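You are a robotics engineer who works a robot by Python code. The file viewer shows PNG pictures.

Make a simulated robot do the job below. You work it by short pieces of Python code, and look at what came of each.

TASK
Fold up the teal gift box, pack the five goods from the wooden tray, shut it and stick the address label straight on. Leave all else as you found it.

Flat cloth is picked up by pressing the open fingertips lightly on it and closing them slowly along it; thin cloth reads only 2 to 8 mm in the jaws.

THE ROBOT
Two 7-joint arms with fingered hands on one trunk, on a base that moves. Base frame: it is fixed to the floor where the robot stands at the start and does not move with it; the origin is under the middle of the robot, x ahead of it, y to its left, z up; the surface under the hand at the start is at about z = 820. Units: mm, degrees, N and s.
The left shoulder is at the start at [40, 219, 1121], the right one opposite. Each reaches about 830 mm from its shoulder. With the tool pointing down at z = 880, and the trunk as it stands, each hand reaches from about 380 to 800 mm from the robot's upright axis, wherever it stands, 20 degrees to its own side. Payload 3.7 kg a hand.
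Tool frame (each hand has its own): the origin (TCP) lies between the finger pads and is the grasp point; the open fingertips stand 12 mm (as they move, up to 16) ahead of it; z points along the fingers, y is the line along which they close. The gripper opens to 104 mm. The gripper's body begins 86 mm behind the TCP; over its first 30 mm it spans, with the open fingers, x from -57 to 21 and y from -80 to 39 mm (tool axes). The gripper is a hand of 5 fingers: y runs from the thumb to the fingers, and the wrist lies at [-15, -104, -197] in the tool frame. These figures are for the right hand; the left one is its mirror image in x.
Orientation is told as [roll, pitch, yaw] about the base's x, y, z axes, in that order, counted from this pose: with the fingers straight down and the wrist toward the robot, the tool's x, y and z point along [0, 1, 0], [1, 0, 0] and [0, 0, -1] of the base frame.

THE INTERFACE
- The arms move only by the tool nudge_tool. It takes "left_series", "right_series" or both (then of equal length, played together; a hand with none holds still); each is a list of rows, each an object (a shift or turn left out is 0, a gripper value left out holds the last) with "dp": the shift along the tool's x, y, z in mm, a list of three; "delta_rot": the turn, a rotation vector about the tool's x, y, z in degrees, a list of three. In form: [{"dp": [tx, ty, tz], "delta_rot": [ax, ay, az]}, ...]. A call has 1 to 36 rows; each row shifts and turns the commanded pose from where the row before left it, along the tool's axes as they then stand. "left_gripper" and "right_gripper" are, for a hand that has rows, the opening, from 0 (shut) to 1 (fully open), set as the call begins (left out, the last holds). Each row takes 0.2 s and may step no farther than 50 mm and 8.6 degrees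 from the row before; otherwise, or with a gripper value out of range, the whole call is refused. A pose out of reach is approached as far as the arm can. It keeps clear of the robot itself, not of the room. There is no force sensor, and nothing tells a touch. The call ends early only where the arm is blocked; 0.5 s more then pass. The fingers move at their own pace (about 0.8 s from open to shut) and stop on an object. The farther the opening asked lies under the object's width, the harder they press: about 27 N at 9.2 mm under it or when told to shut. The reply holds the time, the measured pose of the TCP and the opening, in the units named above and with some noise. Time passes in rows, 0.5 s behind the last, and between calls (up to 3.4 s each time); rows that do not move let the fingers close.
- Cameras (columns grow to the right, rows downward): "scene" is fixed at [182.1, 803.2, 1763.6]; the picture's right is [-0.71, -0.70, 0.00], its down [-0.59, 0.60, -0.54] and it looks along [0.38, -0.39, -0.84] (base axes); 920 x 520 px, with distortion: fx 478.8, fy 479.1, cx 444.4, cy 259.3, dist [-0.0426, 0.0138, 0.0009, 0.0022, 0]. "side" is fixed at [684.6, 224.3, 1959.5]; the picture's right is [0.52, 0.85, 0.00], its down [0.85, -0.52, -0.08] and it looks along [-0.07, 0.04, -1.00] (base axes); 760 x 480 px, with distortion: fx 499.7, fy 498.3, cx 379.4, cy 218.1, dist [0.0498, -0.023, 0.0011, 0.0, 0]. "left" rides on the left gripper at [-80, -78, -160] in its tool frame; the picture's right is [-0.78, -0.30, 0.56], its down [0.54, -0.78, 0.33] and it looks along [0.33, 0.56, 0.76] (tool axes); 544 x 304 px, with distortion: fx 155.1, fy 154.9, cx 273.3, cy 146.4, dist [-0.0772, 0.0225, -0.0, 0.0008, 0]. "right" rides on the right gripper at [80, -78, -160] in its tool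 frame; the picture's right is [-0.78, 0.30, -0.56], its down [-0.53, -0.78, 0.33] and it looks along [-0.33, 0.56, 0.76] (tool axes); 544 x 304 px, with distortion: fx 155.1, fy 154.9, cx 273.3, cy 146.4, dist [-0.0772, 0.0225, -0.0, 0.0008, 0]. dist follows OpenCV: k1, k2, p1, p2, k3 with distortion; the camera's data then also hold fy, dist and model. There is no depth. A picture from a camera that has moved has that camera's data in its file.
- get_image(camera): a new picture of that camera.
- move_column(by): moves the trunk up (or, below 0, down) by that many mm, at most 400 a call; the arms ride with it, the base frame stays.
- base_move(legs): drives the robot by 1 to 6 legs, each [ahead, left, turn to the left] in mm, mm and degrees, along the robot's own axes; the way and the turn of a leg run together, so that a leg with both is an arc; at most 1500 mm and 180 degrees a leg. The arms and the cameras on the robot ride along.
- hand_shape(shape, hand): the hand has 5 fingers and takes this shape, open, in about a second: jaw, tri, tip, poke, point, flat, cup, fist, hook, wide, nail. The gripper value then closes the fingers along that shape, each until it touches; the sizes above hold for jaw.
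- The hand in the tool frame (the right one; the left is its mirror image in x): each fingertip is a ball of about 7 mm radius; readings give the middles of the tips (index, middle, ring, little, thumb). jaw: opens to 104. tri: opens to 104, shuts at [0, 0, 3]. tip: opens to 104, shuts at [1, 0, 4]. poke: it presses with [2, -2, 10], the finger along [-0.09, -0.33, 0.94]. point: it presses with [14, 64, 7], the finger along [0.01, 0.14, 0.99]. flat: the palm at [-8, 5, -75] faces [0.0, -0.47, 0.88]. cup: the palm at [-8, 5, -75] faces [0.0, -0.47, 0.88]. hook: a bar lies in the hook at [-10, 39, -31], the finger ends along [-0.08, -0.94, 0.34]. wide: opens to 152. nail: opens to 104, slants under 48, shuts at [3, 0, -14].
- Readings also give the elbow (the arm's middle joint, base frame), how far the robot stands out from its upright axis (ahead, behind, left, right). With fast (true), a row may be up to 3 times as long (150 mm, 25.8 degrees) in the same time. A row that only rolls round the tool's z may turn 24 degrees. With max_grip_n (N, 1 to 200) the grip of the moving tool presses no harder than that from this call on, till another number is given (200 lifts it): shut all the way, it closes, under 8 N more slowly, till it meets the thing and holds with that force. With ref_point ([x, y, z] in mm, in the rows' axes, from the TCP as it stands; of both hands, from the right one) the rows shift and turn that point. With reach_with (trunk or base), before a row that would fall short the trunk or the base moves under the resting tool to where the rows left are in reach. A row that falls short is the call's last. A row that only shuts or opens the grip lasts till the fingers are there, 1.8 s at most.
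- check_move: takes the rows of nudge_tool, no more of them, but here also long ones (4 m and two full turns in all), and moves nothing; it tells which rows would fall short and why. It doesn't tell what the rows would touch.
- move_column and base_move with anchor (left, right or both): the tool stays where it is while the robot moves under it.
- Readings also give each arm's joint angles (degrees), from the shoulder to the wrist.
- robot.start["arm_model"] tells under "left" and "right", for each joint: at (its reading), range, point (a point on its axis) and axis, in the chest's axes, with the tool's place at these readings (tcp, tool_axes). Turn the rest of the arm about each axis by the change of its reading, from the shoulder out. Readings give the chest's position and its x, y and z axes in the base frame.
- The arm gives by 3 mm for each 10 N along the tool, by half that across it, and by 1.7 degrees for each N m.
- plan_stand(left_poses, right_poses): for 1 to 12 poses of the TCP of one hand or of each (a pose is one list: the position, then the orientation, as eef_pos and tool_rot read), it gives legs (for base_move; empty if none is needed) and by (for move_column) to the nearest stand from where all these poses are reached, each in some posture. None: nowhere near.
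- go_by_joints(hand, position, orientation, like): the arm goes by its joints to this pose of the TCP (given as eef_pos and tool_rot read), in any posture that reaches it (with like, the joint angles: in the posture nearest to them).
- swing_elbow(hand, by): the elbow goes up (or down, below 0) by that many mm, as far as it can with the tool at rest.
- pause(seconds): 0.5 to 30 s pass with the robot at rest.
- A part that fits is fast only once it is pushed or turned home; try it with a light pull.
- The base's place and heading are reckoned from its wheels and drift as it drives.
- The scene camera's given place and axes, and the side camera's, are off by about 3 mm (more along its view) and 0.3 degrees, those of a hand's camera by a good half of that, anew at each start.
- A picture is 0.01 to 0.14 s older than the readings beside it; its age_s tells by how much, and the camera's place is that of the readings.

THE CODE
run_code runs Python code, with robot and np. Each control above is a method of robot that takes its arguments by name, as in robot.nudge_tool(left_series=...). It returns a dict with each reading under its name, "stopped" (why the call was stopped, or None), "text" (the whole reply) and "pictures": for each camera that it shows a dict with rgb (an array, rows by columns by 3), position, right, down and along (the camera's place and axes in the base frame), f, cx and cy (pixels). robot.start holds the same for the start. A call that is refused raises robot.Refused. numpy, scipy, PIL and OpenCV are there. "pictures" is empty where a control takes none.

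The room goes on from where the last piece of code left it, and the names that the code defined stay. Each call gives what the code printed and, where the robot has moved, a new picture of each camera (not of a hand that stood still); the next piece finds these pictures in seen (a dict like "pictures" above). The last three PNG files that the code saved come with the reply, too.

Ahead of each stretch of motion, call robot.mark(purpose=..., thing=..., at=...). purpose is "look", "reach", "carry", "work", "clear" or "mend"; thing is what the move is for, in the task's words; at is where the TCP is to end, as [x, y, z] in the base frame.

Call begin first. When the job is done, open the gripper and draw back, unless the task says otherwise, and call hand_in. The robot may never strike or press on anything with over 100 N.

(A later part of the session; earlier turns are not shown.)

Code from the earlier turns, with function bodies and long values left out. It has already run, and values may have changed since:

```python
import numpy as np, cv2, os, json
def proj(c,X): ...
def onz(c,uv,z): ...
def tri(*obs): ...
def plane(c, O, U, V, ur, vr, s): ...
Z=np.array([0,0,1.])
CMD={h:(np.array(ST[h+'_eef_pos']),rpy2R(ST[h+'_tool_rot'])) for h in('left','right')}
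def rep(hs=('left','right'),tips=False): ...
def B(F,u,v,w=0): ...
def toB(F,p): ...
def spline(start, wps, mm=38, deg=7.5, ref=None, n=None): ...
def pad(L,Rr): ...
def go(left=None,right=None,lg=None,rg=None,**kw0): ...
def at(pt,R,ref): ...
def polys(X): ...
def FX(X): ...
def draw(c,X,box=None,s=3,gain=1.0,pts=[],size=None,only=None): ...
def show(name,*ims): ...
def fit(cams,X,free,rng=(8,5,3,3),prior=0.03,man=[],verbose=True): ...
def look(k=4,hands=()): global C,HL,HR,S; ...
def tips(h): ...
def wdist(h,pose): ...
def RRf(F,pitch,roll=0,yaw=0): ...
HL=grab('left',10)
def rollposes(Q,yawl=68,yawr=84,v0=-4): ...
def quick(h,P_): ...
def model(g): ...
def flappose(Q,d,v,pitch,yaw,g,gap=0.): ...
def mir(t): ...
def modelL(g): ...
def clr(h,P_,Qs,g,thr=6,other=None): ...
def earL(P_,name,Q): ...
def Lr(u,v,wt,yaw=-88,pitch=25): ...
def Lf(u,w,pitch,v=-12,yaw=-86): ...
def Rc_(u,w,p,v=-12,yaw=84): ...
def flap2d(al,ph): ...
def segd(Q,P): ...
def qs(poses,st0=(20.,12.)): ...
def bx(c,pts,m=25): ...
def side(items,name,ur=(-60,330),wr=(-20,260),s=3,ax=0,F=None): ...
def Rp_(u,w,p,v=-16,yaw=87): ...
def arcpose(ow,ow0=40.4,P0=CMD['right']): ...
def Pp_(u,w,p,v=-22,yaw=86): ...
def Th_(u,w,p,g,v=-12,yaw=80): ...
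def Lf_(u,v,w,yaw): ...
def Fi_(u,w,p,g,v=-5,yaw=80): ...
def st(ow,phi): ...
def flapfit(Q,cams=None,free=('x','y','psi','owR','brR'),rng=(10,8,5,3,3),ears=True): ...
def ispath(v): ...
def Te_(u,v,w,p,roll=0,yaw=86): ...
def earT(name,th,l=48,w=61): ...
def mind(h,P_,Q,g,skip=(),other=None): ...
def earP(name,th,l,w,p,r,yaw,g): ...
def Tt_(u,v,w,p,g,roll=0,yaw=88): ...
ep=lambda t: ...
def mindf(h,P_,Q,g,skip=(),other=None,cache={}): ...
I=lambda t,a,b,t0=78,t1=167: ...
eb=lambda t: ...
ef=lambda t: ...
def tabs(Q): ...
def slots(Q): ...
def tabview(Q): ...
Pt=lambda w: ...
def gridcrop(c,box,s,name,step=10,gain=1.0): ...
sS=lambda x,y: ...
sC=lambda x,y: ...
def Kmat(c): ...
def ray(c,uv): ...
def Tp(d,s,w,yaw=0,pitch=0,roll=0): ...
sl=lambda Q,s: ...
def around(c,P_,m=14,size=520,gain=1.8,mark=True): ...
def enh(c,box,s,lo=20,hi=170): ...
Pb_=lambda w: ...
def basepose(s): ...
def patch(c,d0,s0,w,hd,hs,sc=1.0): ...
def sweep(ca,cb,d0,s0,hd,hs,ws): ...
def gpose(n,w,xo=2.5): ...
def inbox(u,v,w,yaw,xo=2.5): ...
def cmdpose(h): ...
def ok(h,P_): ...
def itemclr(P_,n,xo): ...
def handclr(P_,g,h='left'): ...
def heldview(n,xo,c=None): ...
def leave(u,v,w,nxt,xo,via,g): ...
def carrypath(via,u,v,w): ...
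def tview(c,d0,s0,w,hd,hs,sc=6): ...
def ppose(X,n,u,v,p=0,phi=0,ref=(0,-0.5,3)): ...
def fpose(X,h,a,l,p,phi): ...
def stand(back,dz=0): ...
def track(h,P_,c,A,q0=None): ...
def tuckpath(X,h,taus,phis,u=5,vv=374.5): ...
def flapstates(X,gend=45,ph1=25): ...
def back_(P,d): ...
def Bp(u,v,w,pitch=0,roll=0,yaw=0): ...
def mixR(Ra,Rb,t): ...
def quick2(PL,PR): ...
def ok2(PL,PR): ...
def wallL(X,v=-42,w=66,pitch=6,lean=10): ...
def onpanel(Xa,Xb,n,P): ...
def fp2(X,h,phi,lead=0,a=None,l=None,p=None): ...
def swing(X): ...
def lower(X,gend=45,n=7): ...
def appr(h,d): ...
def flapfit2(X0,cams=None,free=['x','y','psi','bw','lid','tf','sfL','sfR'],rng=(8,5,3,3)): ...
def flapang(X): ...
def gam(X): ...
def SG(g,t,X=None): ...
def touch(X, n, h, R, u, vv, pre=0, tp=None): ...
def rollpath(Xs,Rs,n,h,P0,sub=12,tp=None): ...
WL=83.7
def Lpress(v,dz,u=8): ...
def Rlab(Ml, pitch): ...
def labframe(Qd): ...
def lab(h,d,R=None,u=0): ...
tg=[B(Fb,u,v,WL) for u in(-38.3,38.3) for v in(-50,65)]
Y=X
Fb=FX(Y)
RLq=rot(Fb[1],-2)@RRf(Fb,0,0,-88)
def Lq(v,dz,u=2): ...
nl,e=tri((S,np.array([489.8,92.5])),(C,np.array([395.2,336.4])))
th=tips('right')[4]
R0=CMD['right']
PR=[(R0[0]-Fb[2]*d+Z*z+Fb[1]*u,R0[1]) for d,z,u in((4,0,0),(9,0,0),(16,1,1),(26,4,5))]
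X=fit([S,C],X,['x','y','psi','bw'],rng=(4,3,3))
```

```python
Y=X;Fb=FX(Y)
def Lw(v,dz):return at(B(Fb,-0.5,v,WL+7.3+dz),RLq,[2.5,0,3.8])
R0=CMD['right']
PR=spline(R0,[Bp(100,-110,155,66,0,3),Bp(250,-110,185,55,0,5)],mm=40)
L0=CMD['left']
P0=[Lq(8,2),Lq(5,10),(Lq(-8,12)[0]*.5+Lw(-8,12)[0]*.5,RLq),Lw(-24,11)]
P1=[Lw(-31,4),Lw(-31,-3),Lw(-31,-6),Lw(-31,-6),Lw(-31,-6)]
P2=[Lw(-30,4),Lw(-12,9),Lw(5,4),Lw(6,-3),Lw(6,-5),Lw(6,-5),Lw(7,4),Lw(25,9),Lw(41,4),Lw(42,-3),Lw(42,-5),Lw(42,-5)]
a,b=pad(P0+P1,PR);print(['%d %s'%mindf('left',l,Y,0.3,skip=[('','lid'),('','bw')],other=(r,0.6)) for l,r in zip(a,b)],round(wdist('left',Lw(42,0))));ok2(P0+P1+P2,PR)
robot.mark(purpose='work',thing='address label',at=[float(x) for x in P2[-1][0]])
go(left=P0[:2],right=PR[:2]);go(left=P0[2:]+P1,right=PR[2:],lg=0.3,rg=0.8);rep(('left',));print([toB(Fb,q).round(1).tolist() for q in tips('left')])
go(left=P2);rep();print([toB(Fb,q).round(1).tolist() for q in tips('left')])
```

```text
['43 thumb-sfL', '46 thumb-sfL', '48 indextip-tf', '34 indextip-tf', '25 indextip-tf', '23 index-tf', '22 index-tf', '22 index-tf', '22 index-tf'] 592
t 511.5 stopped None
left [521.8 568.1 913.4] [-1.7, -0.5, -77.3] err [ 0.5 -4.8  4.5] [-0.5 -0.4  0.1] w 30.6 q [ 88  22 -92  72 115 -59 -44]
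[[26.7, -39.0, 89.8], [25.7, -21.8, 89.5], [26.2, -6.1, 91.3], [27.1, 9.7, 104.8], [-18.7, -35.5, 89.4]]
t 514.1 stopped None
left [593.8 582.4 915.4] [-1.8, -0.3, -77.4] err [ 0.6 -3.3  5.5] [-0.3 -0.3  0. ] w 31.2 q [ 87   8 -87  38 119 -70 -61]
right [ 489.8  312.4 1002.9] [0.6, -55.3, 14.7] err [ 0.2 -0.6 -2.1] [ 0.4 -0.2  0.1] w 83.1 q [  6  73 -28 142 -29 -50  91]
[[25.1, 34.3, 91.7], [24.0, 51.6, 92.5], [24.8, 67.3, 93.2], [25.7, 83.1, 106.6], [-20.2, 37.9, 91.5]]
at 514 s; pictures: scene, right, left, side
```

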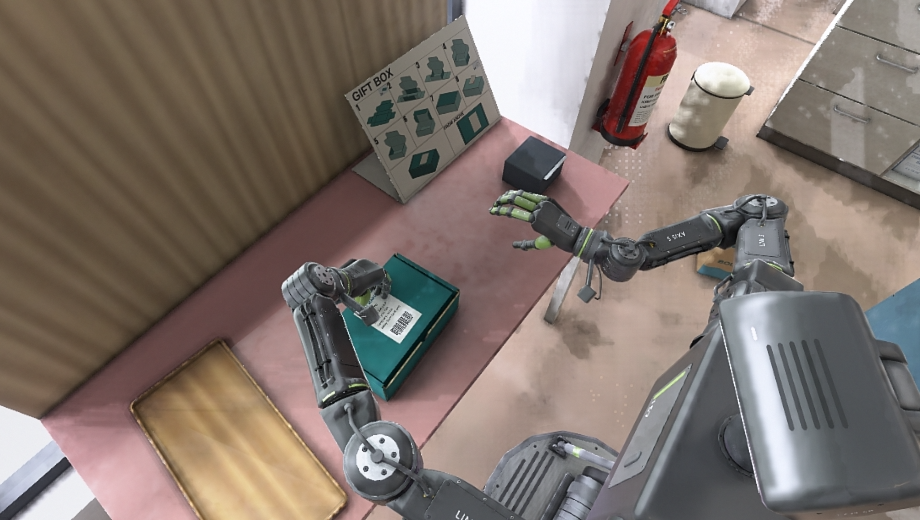

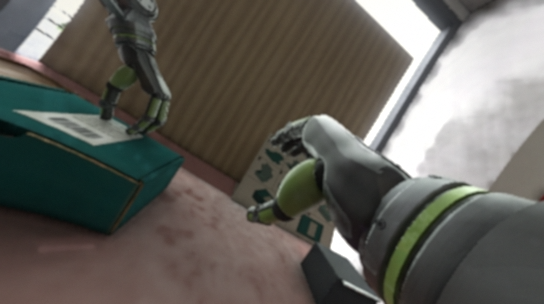

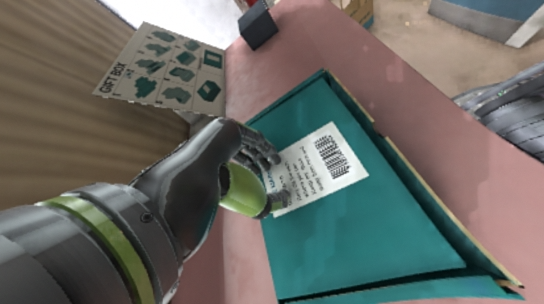

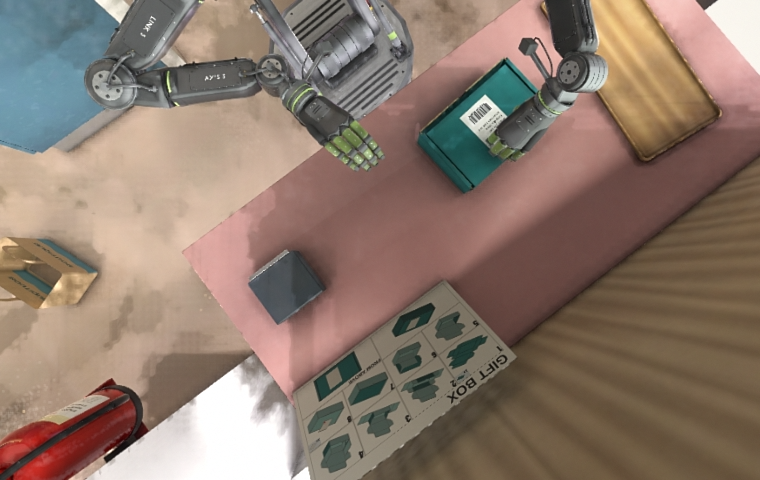

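```python
L0=CMD['left']
PL=[Lw(42,5),Lw(41,18)]+spline(Lw(41,18),[(B(Fb,-70,10,165),RLq),(B(Fb,-250,-90,200),RRf(Fb,15,0,-50))],mm=42)
print(['%d'%mindf('left',l,Y,0.8)[0] for l in PL]);ok('left',PL)
robot.mark(purpose='clear',thing='address label',at=[float(x) for x in PL[-1][0]])
go(left=PL[:2]);go(left=PL[2:],lg=0.8);rep()
look(14,('left','right'))
X=fit([S,C],Y,['x','y','psi','bw','fw'],rng=(3,3));F_=FX(X)
def top(c,w):return np.clip(plane(c,B(F_,0,0,w),F_[1],F_[2],(-140,140),(-100,105),3)*1.25,0,255).astype(np.uint8)
show('a.png',top(S,83.5),top(C,83.5))
show('b.png',draw(HL,X,size=500,only=[],gain=1.4),draw(HR,X,size=420,only=[],gain=1.6))
for c in(S,C):
    im=plane(c,B(F_,0,0,83.5),F_[1],F_[2],(-70,70),(-62,78),4).astype(float);m=(im[...,0]>110).astype(np.uint8)
    cs,_=cv2.findContours(m,cv2.RETR_EXTERNAL,cv2.CHAIN_APPROX_NONE);k=max(cs,key=cv2.contourArea);(cx,cy),(a,b),an=cv2.minAreaRect(k);print('label centre',round(cx/4-70,1),round(78-cy/4,1),'size',round(a/4,1),round(b/4,1),'angle',round(an,2))
print([toB(F_,q).round(1).tolist() for q in polys(X)['lid']])
```

```text
['4', '17', '42', '64', '77', '89', '98', '99', '99', '99']
t 517.1 stopped None
left [ 420.9  807.9 1018.8] [-0.1, -15.4, -39.7] err [-1.  -0.9 -1.2] [-0.3 -0.2  0.2] w 84.1 q [ 95  78 -87 112 110 -46 -20]
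right [ 490.3  313.5 1003.1] [0.5, -55.2, 14.8] err [ 0.7  0.5 -1.9] [ 0.3 -0.1  0.1] w 83.1 q [  6  73 -28 141 -29 -49  91]
{'x': (554.2, 0.1), 'y': (578.9, 0.1), 'psi': (10.1, 0.0), 'bw': (85.0, 0.1), 'fw': (89.1, 0.2)} n [311, 298] med 0.17 table [191.4 160.4]
label centre 0.6 8.2 size 116.1 78.3 angle 88.33
label centre -1.0 7.9 size 117.4 77.7 angle 89.34
[[114.0, 85.1, 82.7], [114.0, -69.4, 83.4], [-114.0, -69.4, 83.4], [-114.0, 85.1, 82.7]]
at 517 s; pictures: scene, left, side, a.png, b.png
```

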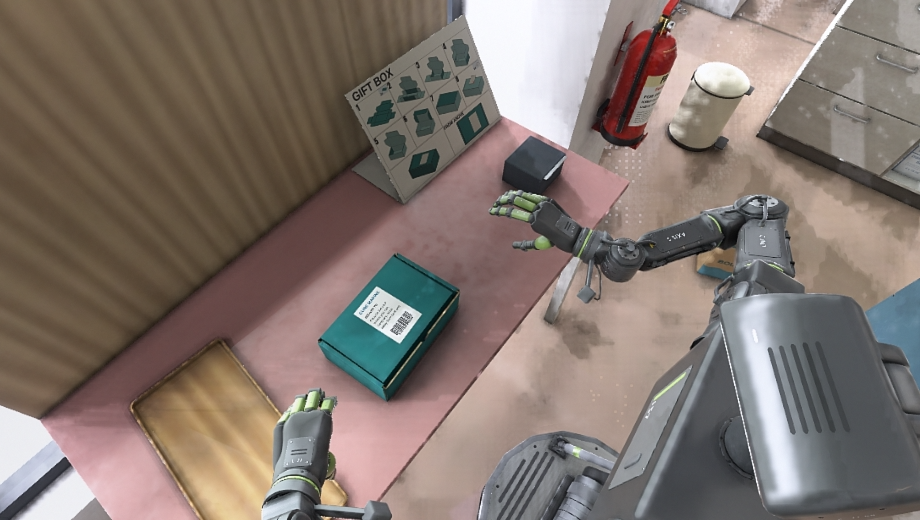

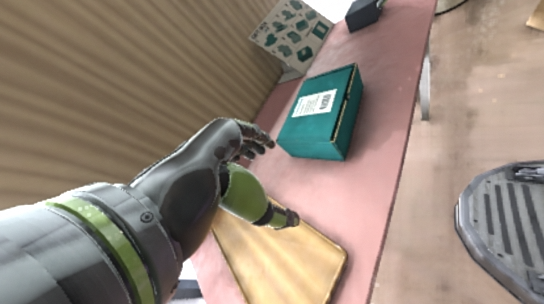

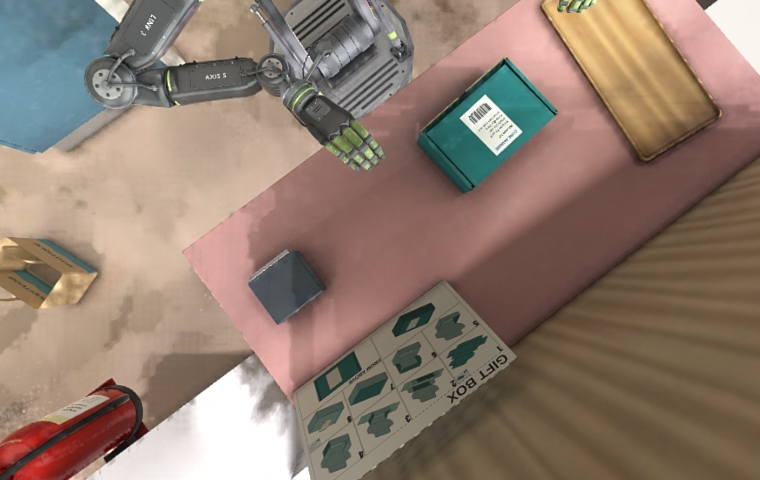

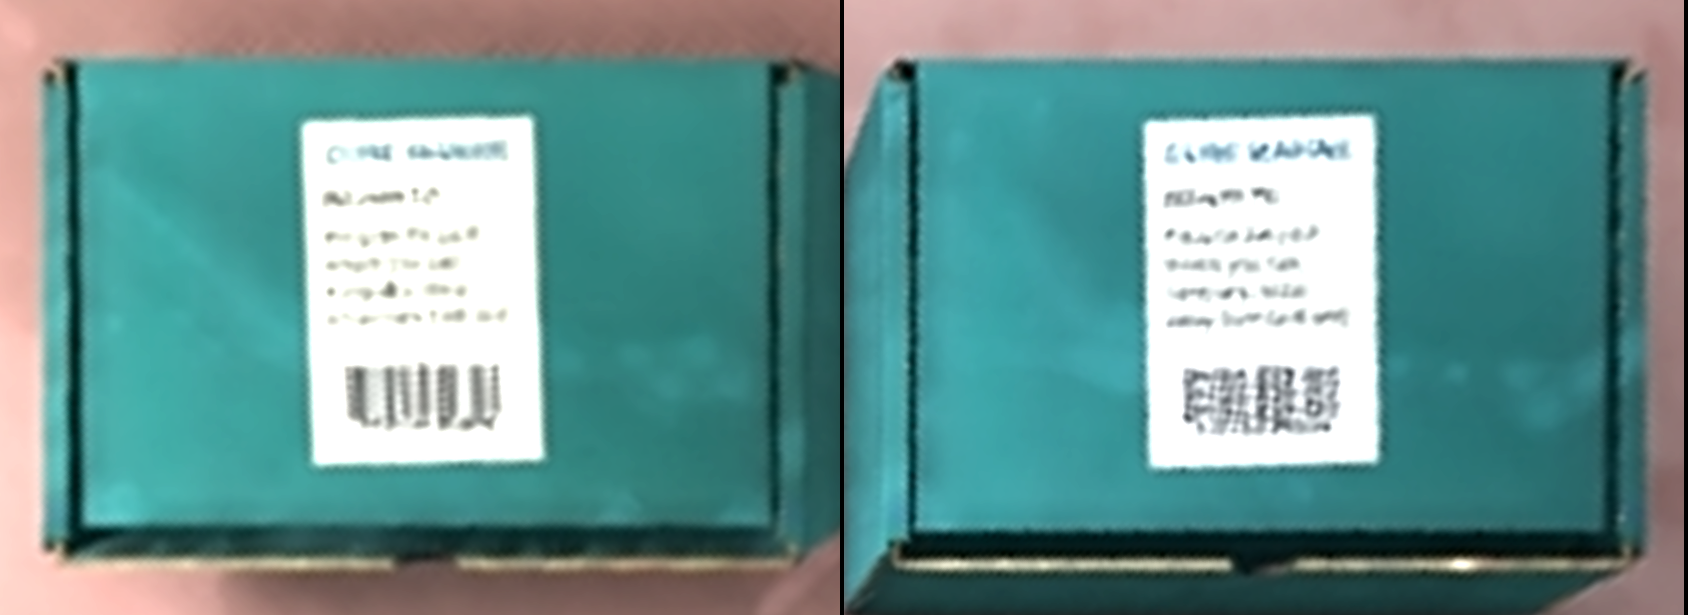

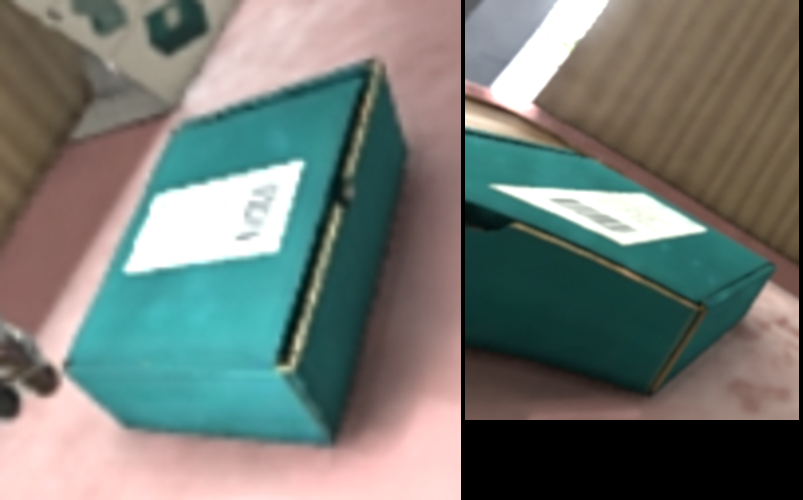

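```python
from PIL import Image
for c in ["scene","side"]:
    r=robot.get_image(camera=c)
    p=r["pictures"][c]
    im=Image.fromarray(p["rgb"])
    im=im.resize((im.width*2,im.height*2),Image.LANCZOS)
    im.save(f"/tmp/final_{c}.png")
print(r["text"][:1500])
```

```text
taken
at 517 s; pictures: final_scene.png, final_side.png
```

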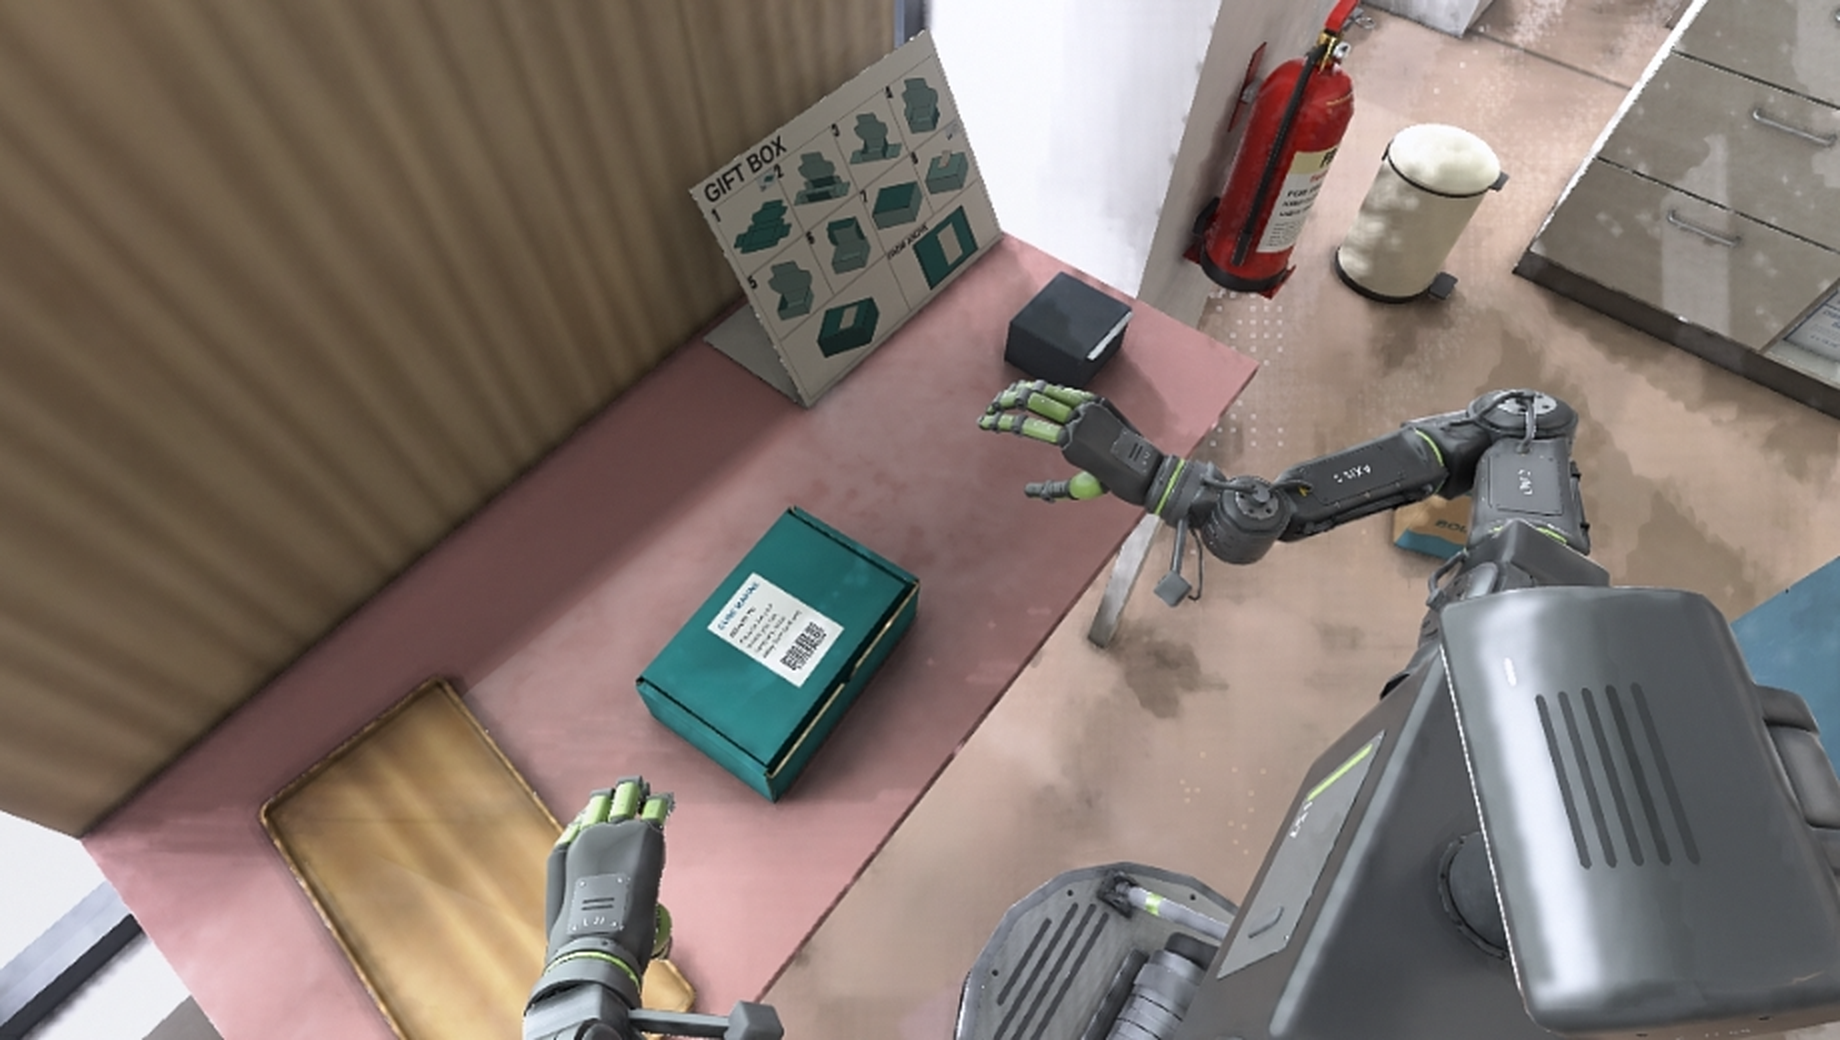

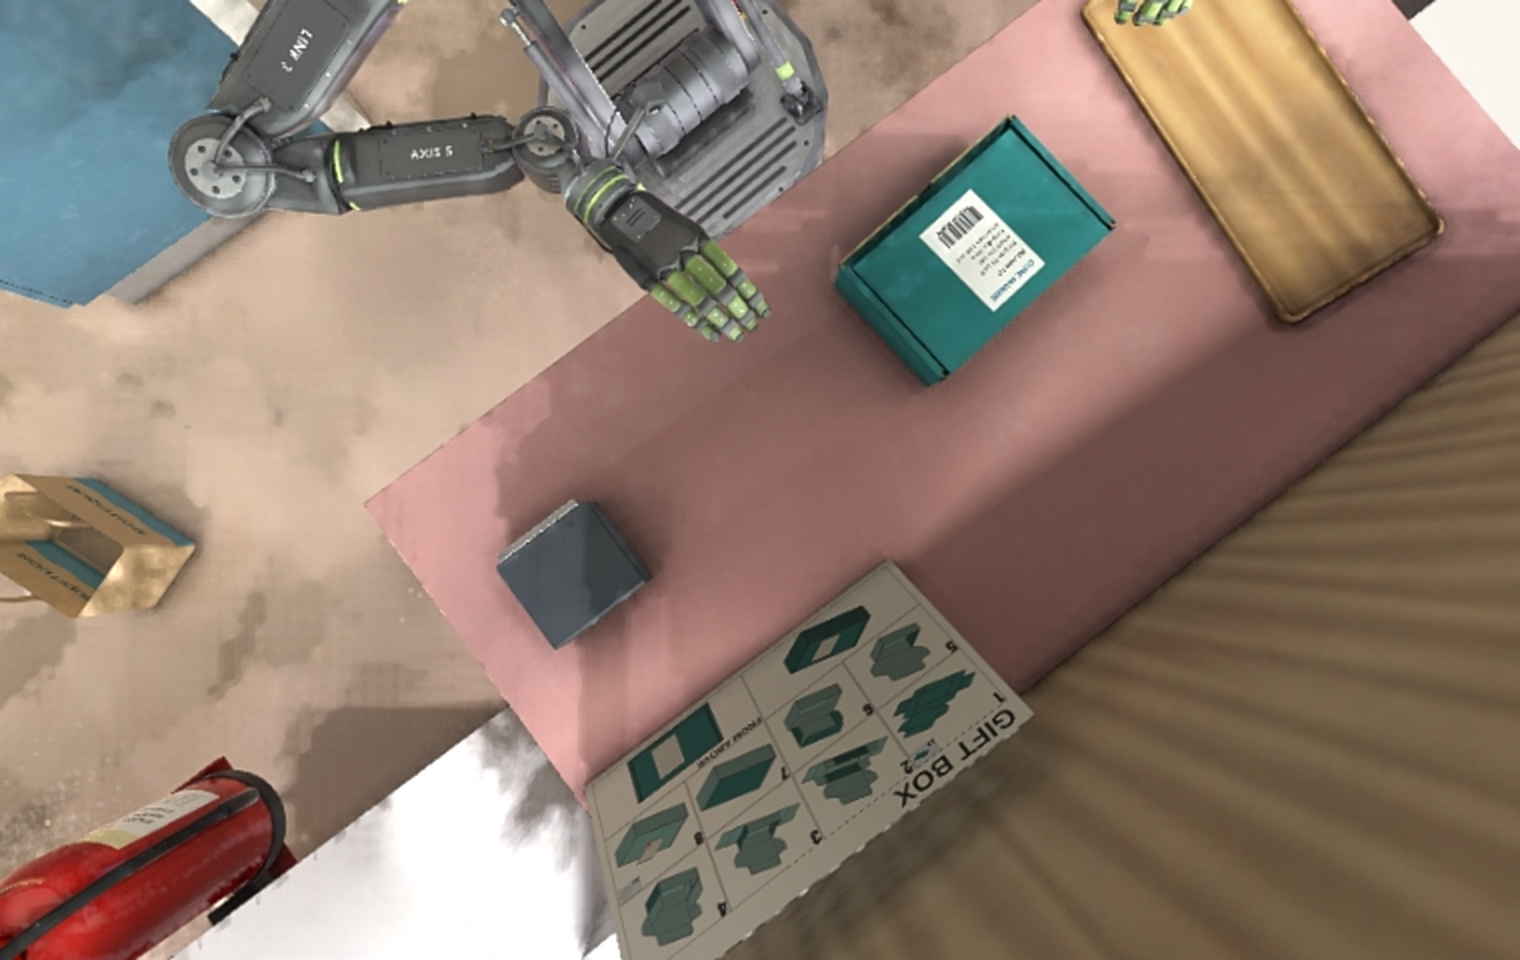

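Request:
hand_in()

```text
Handed in.
```

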